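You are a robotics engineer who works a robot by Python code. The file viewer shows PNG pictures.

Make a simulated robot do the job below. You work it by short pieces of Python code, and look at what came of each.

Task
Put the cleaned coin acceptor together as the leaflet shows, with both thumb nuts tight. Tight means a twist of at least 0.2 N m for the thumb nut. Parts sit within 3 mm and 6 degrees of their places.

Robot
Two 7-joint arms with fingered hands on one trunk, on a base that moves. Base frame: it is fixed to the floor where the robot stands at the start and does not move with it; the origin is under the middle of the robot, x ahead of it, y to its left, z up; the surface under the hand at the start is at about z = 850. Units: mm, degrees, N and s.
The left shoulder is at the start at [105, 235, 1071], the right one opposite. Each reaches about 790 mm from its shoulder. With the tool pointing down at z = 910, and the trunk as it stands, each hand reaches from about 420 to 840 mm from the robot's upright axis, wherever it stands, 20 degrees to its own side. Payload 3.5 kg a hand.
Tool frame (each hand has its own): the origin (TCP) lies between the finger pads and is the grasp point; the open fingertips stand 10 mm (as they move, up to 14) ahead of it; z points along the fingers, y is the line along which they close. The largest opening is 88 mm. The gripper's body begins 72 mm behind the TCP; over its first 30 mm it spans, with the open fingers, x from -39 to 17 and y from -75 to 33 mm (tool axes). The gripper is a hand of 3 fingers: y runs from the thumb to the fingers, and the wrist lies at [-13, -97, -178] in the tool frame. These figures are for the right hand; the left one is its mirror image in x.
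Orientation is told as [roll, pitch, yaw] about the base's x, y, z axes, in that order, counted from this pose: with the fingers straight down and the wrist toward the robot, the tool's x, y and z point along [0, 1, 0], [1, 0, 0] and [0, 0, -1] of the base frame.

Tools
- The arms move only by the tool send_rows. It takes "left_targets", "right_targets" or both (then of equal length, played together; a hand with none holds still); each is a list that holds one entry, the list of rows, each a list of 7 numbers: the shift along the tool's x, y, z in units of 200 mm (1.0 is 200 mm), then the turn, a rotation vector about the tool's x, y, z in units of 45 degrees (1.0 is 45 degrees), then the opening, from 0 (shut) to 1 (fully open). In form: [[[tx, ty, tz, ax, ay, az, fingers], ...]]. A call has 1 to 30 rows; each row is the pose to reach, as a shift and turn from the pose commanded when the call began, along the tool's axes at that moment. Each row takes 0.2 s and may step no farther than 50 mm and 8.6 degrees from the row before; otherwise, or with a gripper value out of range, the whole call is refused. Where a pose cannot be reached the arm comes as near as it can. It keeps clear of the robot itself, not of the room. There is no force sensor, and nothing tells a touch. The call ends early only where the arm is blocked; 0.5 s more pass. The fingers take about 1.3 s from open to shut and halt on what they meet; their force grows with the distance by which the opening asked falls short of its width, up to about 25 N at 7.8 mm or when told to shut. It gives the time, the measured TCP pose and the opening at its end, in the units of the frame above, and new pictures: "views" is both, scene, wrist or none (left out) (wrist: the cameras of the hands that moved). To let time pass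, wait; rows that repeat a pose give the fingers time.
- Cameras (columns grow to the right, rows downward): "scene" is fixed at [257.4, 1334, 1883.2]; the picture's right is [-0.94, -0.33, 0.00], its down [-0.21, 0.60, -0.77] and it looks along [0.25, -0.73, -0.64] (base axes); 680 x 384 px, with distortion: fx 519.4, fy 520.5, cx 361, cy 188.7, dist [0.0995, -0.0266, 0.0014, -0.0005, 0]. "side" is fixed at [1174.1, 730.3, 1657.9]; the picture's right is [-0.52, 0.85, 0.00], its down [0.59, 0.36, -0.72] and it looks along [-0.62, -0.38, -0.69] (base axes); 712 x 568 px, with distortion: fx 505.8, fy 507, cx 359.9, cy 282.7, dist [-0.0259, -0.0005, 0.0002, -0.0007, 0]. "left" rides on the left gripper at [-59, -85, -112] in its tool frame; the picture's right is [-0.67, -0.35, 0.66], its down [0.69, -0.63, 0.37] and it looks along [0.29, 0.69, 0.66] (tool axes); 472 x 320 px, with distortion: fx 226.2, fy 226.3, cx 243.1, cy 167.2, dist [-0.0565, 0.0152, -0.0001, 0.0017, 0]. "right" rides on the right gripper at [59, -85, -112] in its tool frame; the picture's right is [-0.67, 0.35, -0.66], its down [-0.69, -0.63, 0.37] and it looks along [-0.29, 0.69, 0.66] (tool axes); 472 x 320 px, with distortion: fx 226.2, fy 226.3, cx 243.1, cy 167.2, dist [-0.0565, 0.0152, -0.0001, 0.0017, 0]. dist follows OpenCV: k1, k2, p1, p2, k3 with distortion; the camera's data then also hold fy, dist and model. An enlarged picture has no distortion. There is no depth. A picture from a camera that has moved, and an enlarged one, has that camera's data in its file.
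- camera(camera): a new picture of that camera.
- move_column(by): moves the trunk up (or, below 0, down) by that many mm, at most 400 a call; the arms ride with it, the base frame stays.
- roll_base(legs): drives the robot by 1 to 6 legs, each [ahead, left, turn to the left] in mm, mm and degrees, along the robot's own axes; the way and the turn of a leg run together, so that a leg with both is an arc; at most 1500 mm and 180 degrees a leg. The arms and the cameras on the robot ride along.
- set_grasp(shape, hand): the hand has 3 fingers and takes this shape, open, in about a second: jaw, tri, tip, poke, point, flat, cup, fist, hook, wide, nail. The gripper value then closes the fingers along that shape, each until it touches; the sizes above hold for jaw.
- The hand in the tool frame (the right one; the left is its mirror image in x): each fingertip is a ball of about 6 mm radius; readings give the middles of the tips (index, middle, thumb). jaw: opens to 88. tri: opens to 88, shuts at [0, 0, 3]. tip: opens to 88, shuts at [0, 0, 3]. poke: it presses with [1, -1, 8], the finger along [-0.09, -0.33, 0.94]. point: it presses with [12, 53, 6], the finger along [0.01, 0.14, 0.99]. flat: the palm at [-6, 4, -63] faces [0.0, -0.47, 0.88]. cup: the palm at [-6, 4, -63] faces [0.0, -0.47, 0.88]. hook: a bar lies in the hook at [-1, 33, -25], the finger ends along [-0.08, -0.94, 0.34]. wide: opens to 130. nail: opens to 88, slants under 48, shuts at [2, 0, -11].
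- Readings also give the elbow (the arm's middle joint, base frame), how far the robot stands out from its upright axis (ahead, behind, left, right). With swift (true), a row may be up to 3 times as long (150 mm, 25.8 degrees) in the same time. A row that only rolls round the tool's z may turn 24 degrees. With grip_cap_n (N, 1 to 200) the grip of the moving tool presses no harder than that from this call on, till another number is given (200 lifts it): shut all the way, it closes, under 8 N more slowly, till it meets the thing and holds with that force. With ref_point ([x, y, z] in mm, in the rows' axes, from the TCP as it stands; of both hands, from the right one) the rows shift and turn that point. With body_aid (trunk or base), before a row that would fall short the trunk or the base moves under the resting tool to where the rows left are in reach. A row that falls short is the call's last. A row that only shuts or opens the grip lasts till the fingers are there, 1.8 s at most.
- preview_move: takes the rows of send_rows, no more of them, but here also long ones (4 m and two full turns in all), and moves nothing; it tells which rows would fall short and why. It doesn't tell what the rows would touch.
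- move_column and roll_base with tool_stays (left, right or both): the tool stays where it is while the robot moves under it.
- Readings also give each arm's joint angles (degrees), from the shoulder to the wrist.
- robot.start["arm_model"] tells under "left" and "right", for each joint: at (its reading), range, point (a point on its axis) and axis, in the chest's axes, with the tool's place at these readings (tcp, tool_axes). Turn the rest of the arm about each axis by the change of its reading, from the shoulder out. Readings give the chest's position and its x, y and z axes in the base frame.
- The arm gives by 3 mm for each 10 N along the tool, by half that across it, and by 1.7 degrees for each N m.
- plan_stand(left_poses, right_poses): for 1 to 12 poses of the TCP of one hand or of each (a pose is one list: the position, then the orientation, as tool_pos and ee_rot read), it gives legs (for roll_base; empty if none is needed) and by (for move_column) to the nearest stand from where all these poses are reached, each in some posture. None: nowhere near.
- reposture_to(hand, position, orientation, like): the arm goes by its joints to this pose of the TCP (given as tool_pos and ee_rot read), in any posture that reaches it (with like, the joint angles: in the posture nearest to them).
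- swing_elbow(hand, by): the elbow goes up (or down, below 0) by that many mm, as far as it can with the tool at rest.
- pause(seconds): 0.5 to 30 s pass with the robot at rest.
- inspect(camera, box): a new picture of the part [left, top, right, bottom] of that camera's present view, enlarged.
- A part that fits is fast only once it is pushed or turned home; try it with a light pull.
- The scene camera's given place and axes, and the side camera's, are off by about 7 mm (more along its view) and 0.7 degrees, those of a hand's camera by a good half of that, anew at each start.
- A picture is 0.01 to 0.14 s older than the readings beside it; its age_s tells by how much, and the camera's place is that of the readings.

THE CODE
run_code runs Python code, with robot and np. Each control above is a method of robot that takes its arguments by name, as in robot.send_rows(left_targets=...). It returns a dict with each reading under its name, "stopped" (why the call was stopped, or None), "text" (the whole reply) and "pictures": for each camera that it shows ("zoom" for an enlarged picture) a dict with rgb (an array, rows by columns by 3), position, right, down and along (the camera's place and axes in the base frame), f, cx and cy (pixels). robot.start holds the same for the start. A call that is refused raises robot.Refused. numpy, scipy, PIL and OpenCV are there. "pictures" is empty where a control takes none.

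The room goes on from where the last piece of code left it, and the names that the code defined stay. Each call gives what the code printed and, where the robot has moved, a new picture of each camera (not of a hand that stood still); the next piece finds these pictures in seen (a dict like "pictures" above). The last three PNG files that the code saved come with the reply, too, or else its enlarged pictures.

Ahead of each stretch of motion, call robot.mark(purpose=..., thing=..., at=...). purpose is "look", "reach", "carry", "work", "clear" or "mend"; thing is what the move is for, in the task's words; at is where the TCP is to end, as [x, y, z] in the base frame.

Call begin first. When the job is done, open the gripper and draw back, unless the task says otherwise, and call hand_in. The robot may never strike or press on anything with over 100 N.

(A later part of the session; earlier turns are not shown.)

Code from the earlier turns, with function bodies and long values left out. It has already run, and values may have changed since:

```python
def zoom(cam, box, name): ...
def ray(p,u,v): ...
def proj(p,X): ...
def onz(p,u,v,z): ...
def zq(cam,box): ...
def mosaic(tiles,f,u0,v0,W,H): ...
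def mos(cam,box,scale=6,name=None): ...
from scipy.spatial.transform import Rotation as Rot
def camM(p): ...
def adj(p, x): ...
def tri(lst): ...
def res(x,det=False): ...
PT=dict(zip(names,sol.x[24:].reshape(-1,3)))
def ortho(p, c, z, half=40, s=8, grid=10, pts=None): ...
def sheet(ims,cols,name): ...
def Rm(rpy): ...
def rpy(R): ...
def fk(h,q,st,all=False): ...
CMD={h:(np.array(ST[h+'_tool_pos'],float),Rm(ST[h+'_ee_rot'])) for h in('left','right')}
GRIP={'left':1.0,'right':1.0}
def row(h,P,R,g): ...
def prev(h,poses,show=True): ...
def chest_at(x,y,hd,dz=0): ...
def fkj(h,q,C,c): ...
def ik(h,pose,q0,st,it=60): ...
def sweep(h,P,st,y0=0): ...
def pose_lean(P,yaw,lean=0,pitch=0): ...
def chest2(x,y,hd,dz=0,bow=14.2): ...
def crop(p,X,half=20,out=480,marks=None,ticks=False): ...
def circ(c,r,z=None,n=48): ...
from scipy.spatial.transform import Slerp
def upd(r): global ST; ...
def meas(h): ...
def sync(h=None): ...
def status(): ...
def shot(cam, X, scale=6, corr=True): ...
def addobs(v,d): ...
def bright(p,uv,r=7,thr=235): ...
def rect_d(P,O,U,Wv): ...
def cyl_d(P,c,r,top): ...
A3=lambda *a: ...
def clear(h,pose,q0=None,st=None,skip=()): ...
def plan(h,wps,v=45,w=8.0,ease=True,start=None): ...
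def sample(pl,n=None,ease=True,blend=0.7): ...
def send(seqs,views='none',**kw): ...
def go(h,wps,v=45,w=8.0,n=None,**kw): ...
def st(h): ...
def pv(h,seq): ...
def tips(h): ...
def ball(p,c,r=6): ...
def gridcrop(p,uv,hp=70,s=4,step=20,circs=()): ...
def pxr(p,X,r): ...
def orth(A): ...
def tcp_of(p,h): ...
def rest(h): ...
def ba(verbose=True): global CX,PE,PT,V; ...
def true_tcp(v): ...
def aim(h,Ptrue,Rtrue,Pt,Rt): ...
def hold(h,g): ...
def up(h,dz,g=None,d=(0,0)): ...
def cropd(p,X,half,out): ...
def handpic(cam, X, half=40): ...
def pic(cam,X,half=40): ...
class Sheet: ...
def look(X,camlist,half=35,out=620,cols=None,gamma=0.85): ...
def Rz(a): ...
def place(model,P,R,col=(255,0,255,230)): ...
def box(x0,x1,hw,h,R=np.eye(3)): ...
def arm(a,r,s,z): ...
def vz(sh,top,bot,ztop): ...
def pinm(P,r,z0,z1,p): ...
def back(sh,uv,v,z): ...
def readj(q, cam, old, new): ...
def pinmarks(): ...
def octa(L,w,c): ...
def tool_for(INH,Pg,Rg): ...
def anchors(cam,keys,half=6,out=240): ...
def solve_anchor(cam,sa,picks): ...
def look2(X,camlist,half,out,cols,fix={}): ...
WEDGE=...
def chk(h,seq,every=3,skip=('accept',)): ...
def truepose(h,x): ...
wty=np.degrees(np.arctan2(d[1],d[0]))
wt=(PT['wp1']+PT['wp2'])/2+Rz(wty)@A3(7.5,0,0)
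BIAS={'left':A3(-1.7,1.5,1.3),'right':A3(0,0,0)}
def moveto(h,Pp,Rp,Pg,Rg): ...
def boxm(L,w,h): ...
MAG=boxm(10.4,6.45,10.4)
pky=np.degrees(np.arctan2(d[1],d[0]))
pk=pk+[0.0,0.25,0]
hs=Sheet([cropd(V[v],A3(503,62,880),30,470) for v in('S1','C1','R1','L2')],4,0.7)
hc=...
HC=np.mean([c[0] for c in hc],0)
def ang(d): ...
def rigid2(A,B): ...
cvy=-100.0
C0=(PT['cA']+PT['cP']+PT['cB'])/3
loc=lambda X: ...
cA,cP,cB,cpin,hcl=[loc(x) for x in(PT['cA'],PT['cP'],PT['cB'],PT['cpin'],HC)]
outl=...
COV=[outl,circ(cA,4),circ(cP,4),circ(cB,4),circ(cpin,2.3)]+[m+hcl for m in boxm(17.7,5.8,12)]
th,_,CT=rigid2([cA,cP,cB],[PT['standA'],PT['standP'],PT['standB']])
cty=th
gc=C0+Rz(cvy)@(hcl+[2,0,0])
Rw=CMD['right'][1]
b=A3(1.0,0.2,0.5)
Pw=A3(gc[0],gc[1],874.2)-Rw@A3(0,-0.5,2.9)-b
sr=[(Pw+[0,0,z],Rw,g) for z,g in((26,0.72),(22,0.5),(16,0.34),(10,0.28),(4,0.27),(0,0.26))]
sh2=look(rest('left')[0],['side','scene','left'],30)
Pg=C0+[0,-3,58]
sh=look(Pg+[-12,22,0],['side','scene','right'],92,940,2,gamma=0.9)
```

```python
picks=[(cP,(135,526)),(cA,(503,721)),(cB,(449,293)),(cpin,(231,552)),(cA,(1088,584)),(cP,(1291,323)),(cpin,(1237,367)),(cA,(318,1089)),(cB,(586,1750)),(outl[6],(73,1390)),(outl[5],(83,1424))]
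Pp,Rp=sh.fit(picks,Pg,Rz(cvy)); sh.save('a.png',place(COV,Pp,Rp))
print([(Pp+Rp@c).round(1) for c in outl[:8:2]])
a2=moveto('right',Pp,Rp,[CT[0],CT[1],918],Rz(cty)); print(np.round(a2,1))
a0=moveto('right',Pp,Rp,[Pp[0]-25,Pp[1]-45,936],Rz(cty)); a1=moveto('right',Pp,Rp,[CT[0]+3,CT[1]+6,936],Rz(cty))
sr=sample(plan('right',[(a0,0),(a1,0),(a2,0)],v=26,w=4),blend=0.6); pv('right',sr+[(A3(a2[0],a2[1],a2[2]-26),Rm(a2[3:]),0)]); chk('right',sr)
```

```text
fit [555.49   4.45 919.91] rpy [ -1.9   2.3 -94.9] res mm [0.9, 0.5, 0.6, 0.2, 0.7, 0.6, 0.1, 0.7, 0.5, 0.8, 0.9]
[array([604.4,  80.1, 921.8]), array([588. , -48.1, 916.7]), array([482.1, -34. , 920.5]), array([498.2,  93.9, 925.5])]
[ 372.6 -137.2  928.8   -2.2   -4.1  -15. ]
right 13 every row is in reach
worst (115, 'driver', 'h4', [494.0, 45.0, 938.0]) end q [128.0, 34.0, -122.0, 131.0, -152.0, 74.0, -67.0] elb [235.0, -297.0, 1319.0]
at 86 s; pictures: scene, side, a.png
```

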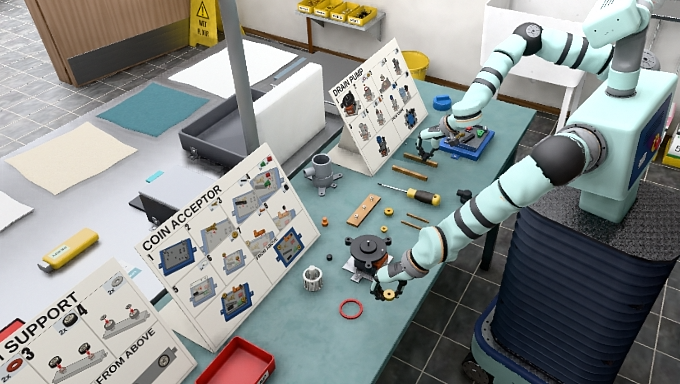

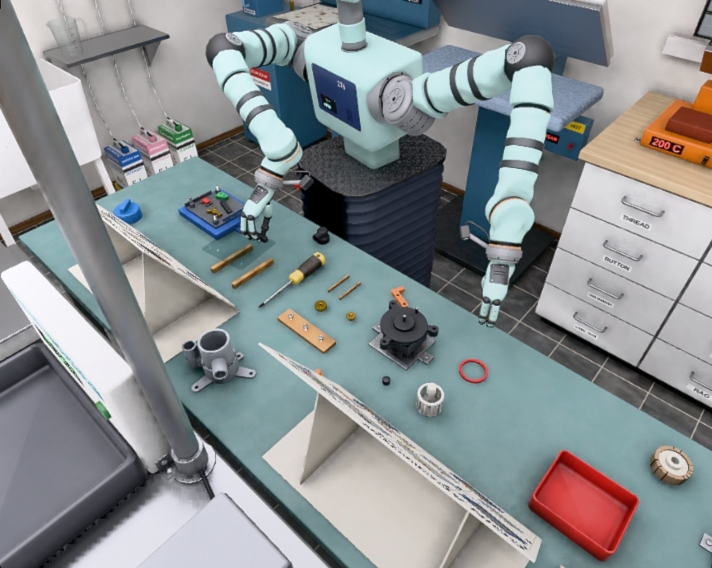

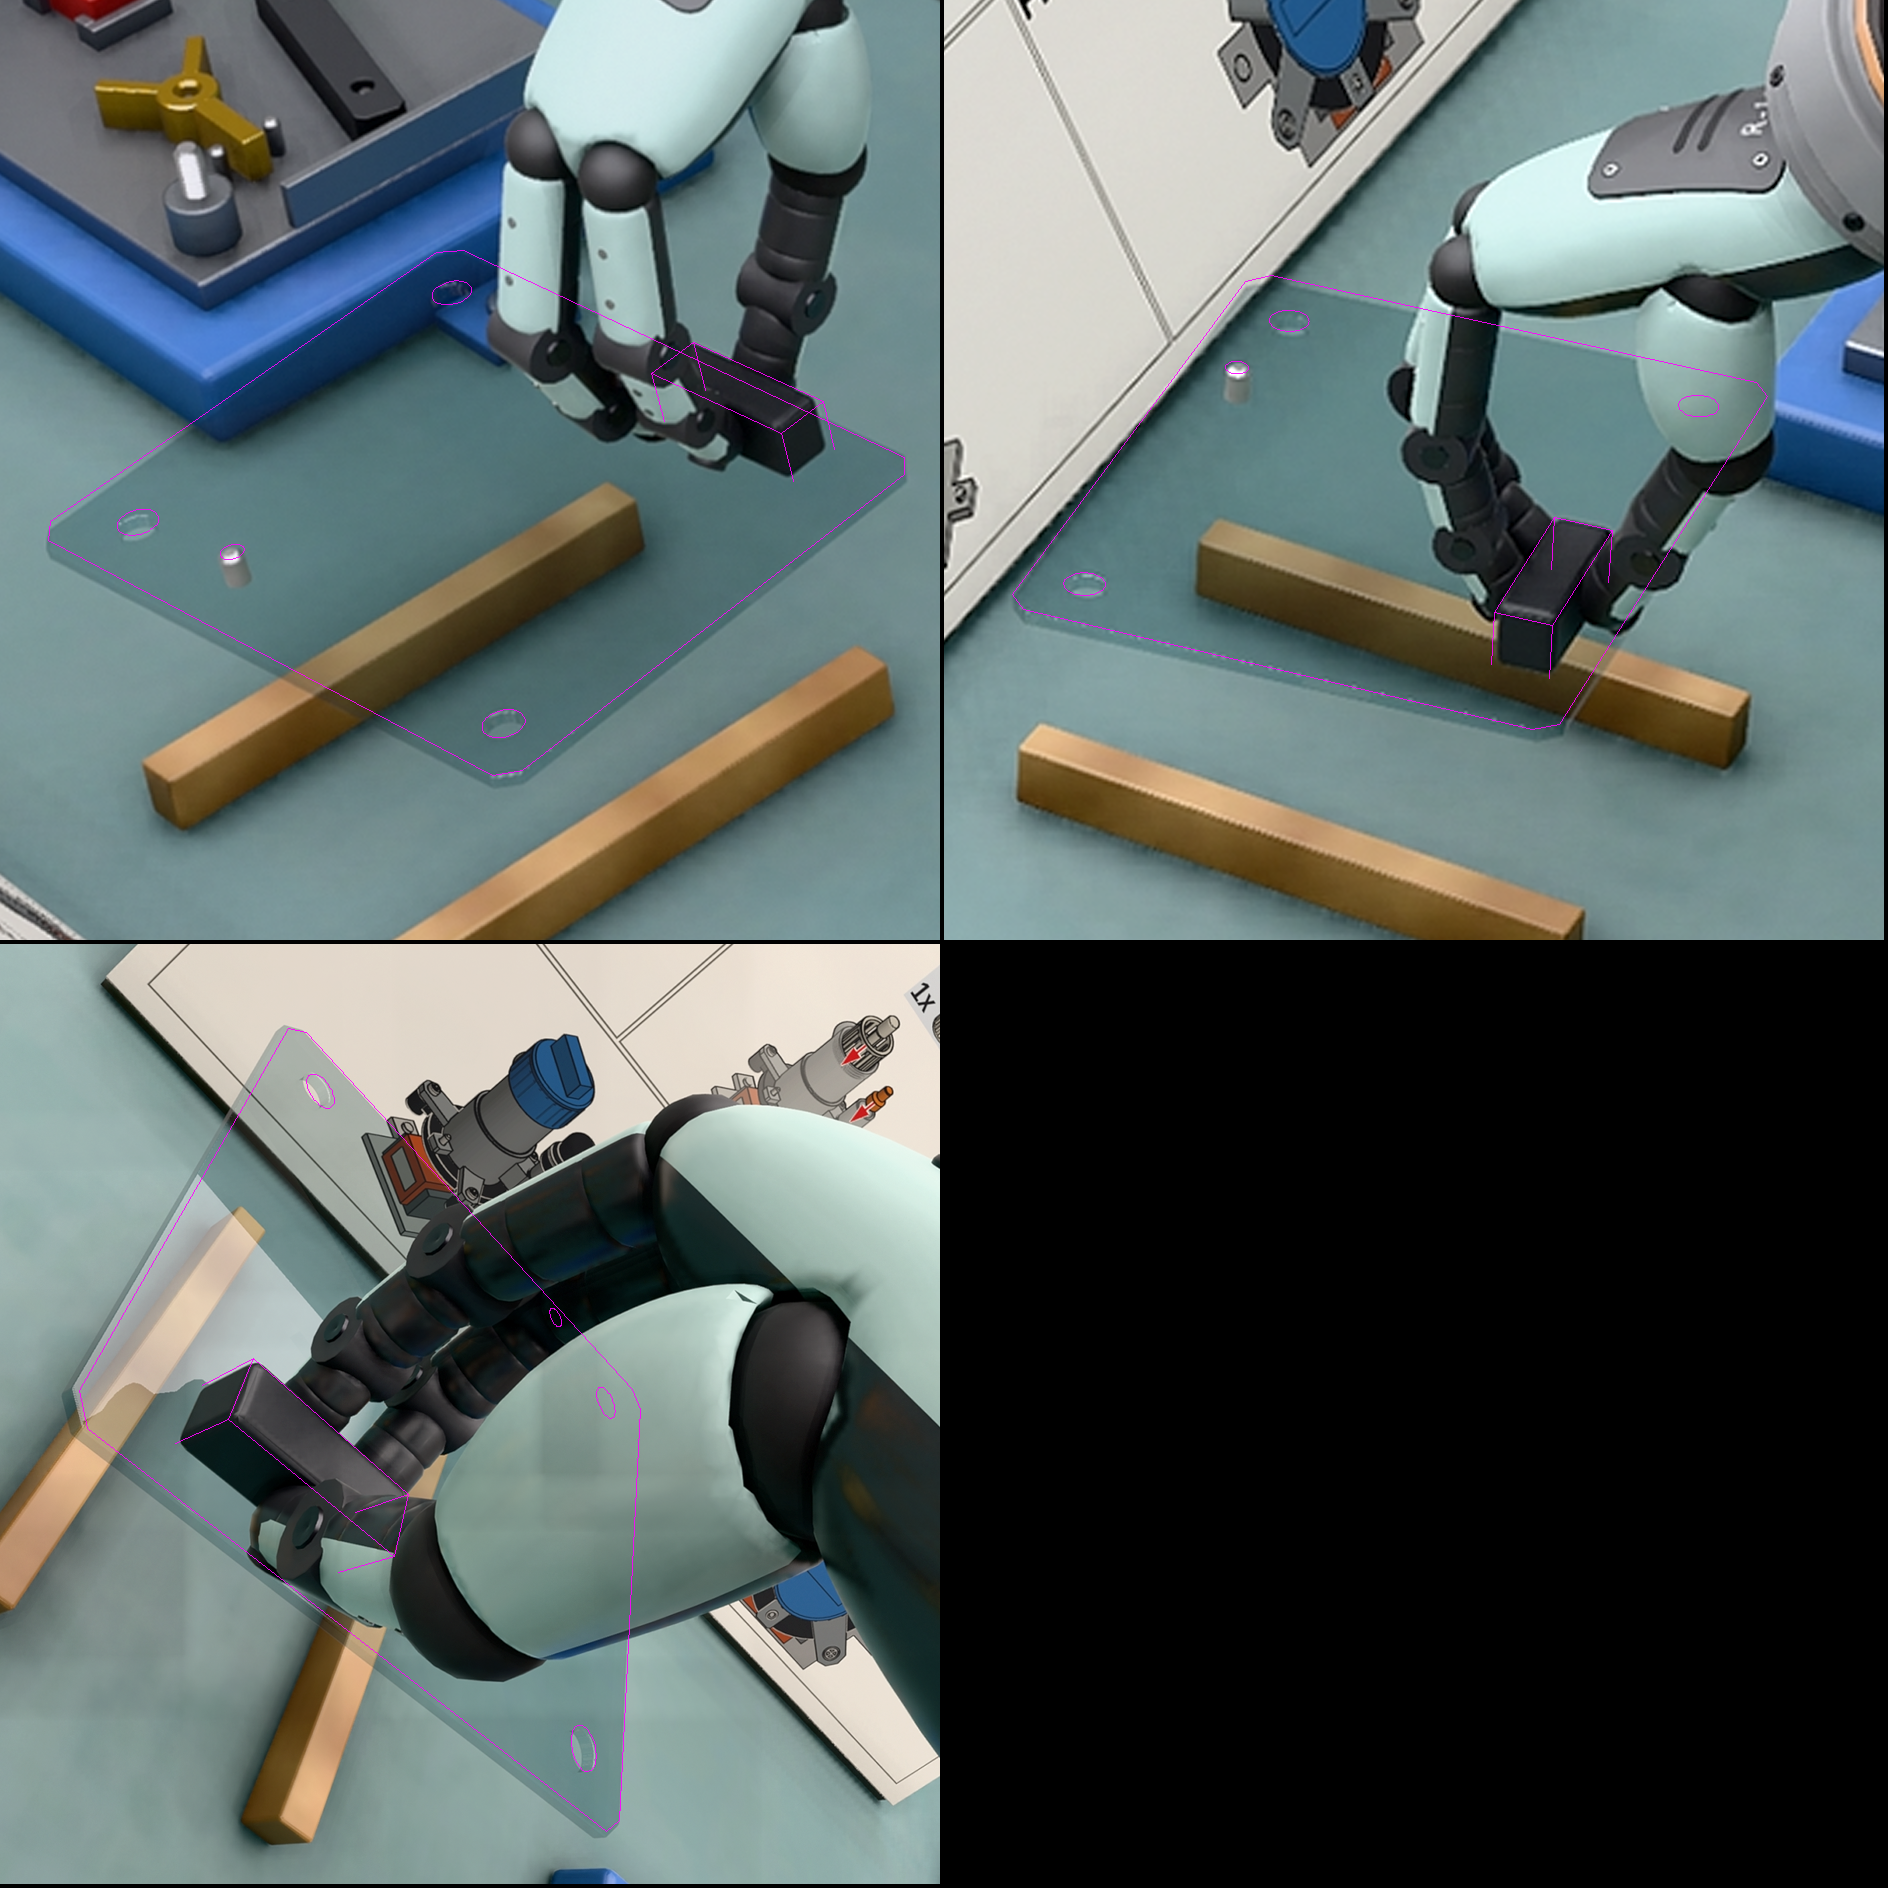

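```python
a2=moveto('right',Pp,Rp,[CT[0],CT[1],919],Rz(cty))
sr=sample(plan('right',[(a0,0),(a1,0),(a2,0)],v=26,w=4),blend=0.6)
robot.mark(purpose='carry',thing='cover',at=a2[:3])
send({'right':sr}); st('right')
def holesheet(z,cams_=('side','scene','right'),half=22,out=440):
    cr=[]
    for k in('studA','post','studB'):
        X=A3(PT[k][0],PT[k][1],(z+PT[k][2])/2)
        for c in cams_: cr.append(cropd(pic(c,X,half),X,half,out))
    return Sheet(cr,len(cams_),0.9)
sh=holesheet(919); sh.save('a.png',place(COV[:1],A3(CT[0],CT[1],919),Rz(cty),(255,0,255,90))+[(PT[k],(0,255,0,255)) for k in('studA','studB','post')])
```

```text
right t 88.9 [375.2, -137.2, 930.1] [-2.6, -3.9, -15.2] gap 8.4 meas-cmd [ 2.6 -0.   0.3] tips [[11.4, 4.9, 1.2], [-8.9, 12.9, 3.3], [-0.3, -10.1, 2.6]] q [123, 37, -117, 132, -154, 80, -73] elb [236.6, -318.9, 1301.6]
at 89 s; pictures: scene, right, side, a.png
```

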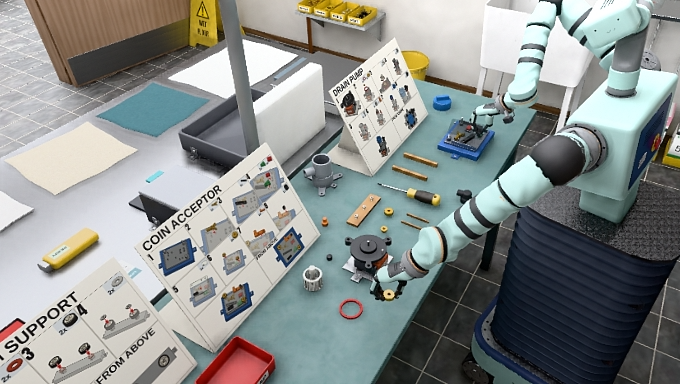

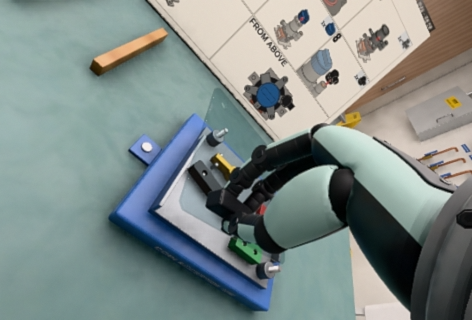

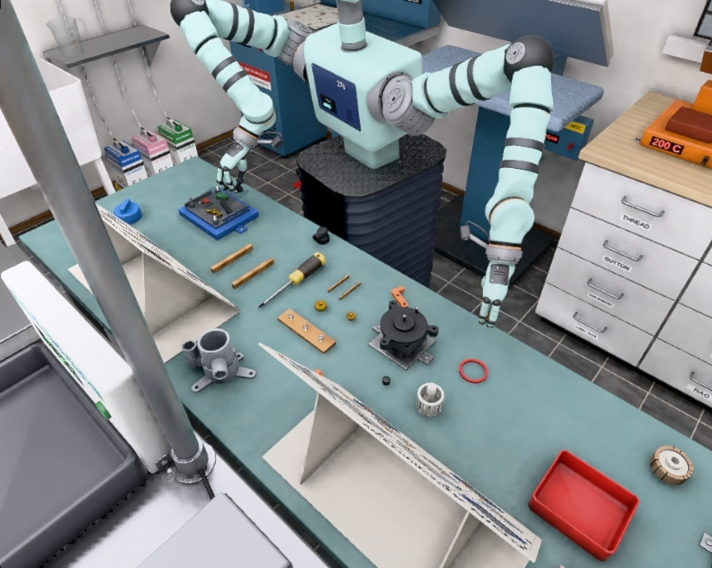

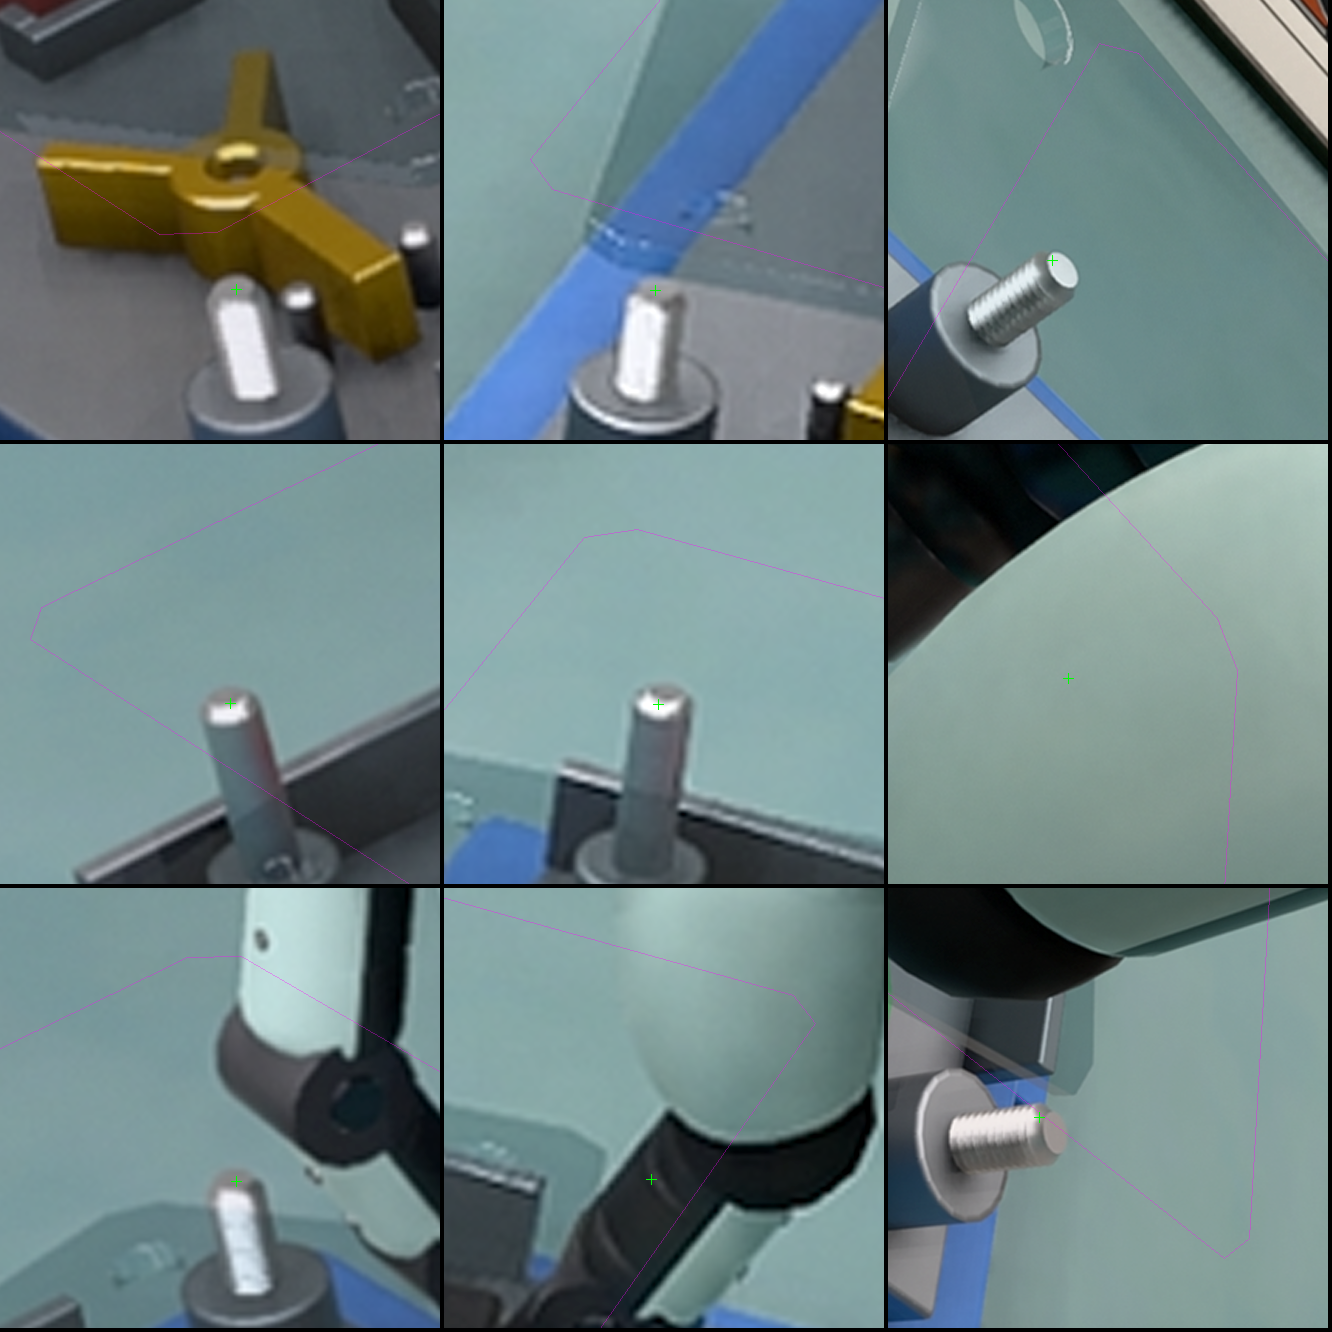

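```python
sh=look(A3(415,-170,910),['side','scene','right'],92,940,2,gamma=0.85); sh.save('a.png')
sh2=look(rest('right')[0],['side','scene','right'],30); sh2.save('b.png')
```

```text
at 89 s; pictures: a.png, b.png
```

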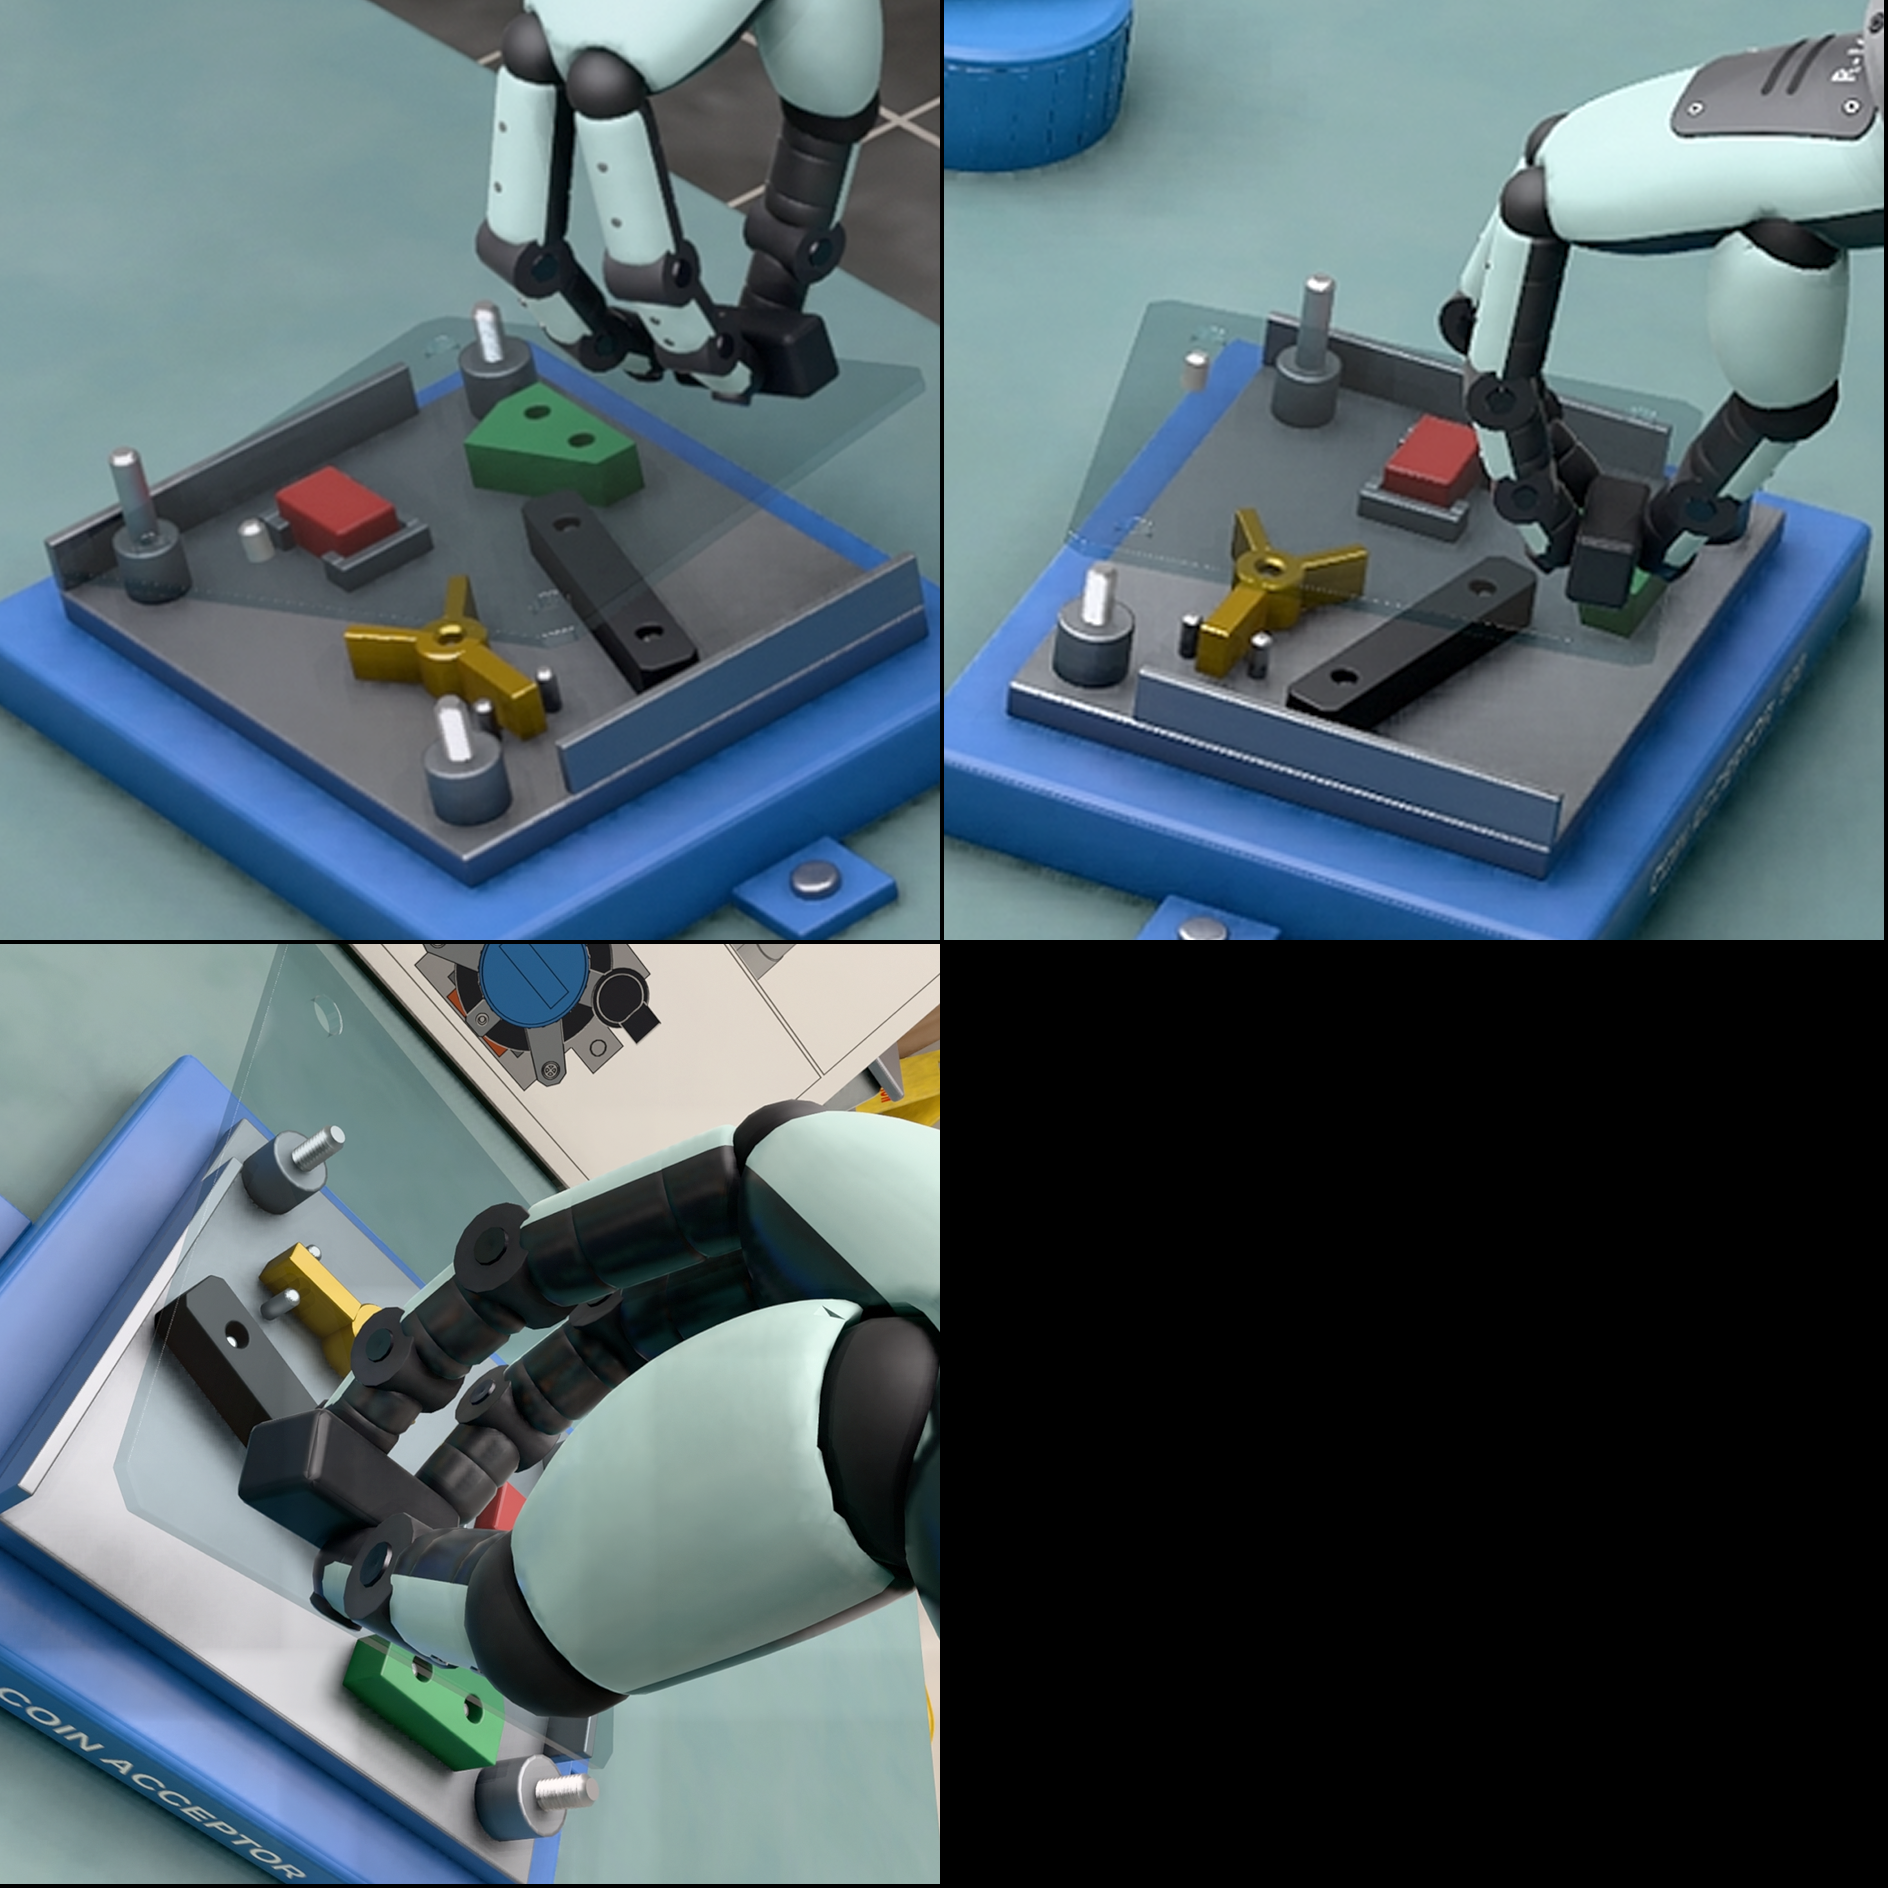

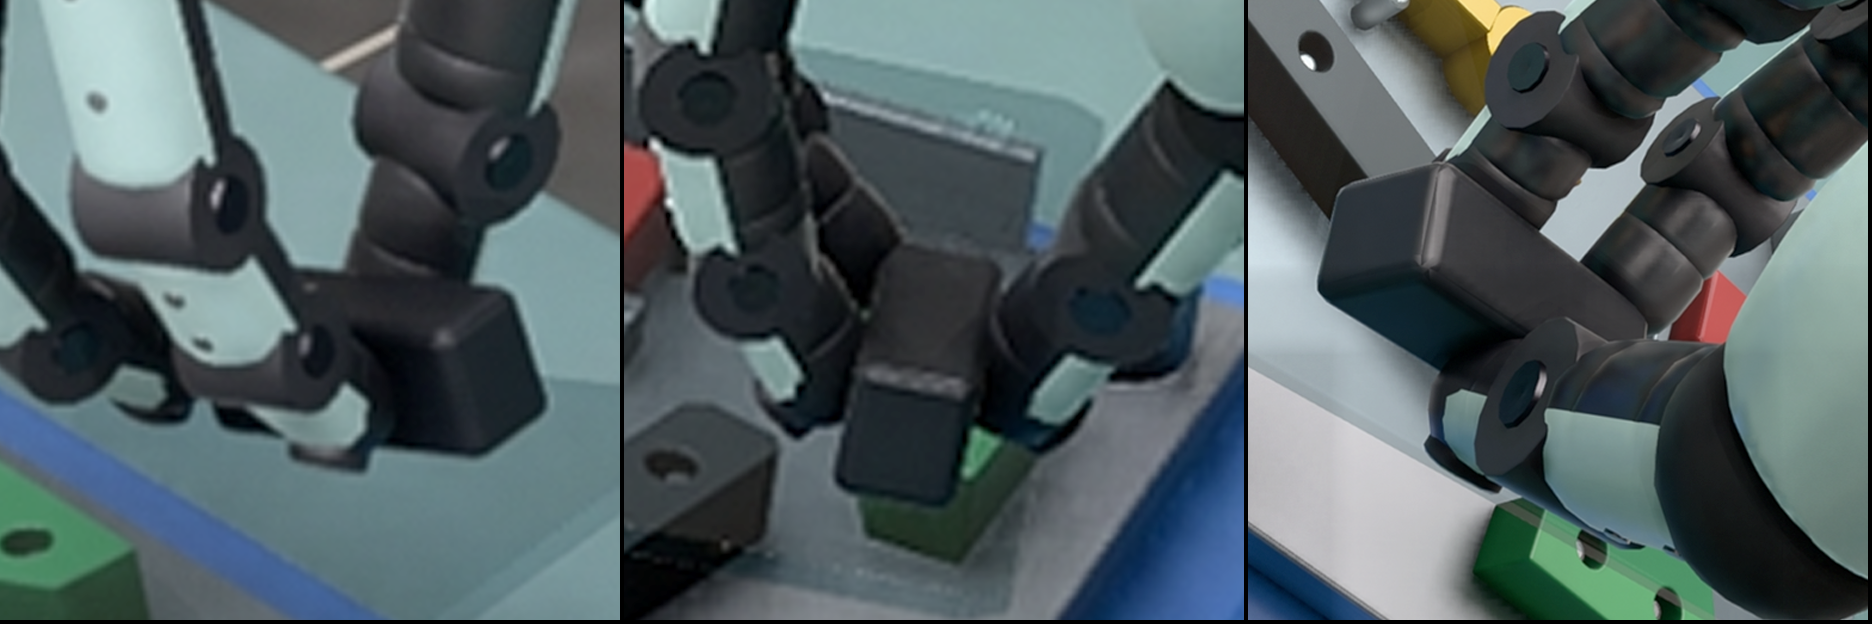

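```python
picks=[(cB,(441,348)),(cA,(551,601)),(cP,(150,538)),(cpin,(250,524)),(cP,(1208,337)),(cpin,(1196,355)),(cA,(1132,525)),(cB,(1645,411)),(cA,(331,1015)),(outl[6],(127,1467)),(outl[5],(137,1503))]
Pp,Rp=sh.fit(picks,A3(CT[0],CT[1],910),Rz(cty+15)); sh.save('a.png',place(COV,Pp,Rp))
print([(Pp+Rp@(c-[0,0,2.8])).round(1).tolist() for c in outl[:8]])
for k in('post','studA','studB'): print(k,(Rp.T@(PT[k]-Pp)).round(1))
print('magnet top corners in cover frame',[(Rp.T@(A3(pk[0],pk[1],889)+Rz(pky)@c-Pp)).round(1).tolist() for c in MAG[0][:4]])
Pt,Rt=rest('right'); print('cover in tool',(Rt.T@(Pp+Rp@hcl-Pt)).round(1),Rot.from_matrix(Rt.T@Rp).as_euler('xyz',degrees=True).round(1))
```

```text
fit [ 433.02 -176.44  913.24] rpy [  3.7  10.9 -85.8] res mm [0.7, 0.6, 0.1, 0.4, 1.2, 0.7, 0.7, 1.5, 1.0, 0.8, 0.2]
[[469.5, -95.3, 928.3], [477.3, -218.2, 904.5], [473.5, -222.3, 903.5], [370.7, -227.6, 897.1], [366.8, -223.9, 897.6], [358.8, -101.2, 921.3], [362.6, -97.2, 922.3], [465.3, -91.7, 928.8]]
post [56.2  9.2  6.5]
studA [-42.2  36.3 -21.9]
studB [ 37.9 -75.2   0.7]
magnet top corners in cover frame [[47.8, -17.5, -14.4], [28.0, -12.5, -18.5], [24.8, -25.0, -18.3], [44.5, -30.0, -14.2]]
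cover in tool [ 4.1 -1.8 -1.3] [-179.4  -14.5  161.2]
at 89 s; pictures: a.png
```

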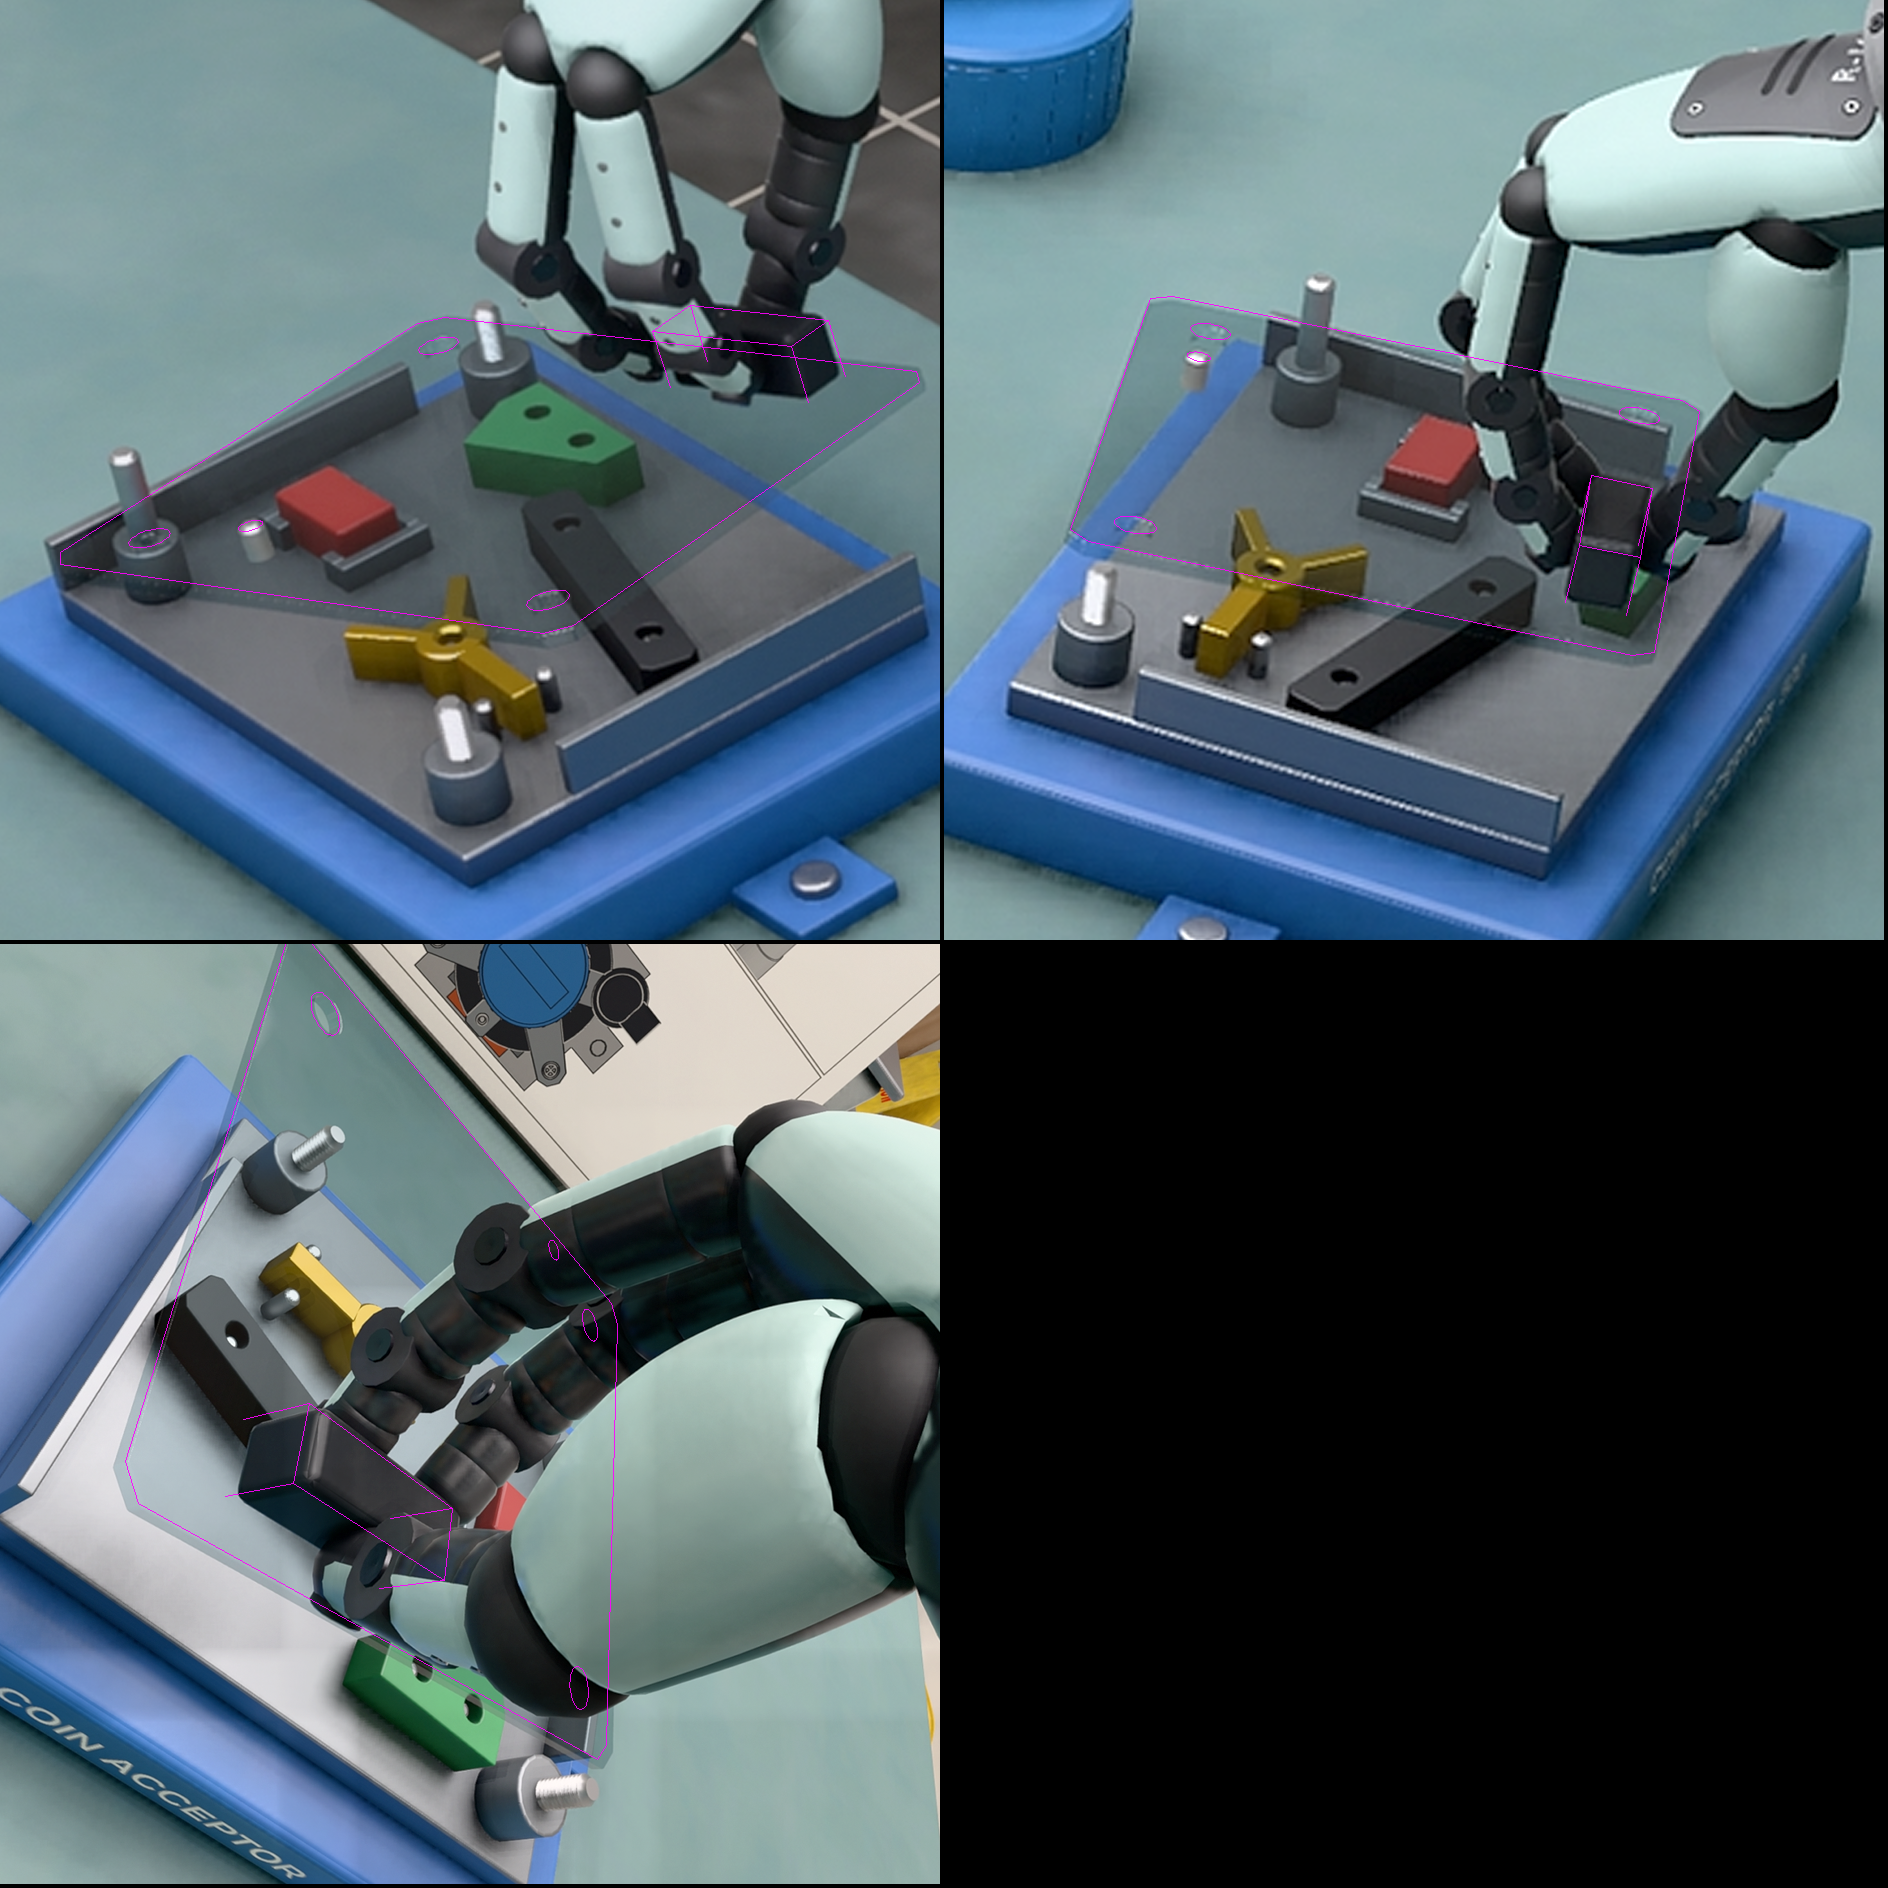

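```python
a2=moveto('right',Pp,Rp,[CT[0],CT[1],921],Rz(cty)); print(np.round(a2,1))
P0,R0_=CMD['right']
Pe,Re=A3(*a2[:3]),Rm(a2[3:]); slr=Slerp([0,1],Rot.from_matrix([R0_,Re]))
sr=[up('right',3),up('right',9),up('right',15)]
for t in(0.1,0.25,0.42,0.59,0.75,0.88,0.96,1.0):
    s_=(1-t); sr.append((P0*(1-t)+Pe*t+[0,0,17*s_],slr(t).as_matrix(),0))
Pl0=R0_.T@(Pp-P0-BIAS['right']); Rl0=R0_.T@Rp
for P,R,g in sr:
    print(round(min((P+BIAS['right']+R@(Pl0+Rl0@(c-[0,0,2.8])))[2] for c in outl),1),end=' ')
pv('right',sr+[(Pe-[0,0,28],Re,0)])
robot.mark(purpose='mend',thing='cover',at=a2[:3])
send({'right':sr}); st('right')
sh=look(A3(415,-180,910),['side','scene','right'],92,940,2,gamma=0.85); sh.save('a.png',place(COV,A3(CT[0],CT[1],921),Rz(cty),(255,0,255,90)))
```

```text
[ 377.  -138.3  932.6  -13.7   -4.1  -28.1]
900.1 906.1 912.1 914.4 914.9 915.6 916.3 917.0 917.6 918.0 918.2 right 12 every row is in reach
right t 91.5 [377.4, -135.5, 932.6] [-13.8, -3.7, -27.8] gap 9.3 meas-cmd [ 0.4  2.8 -0. ] tips [[6.7, 6.4, 1.9], [-6.6, 13.7, 3.8], [-2.2, -10.9, 2.2]] q [128, 26, -115, 121, -136, 91, -79] elb [253.0, -257.5, 1311.3]
at 91 s; pictures: scene, right, side, a.png
```

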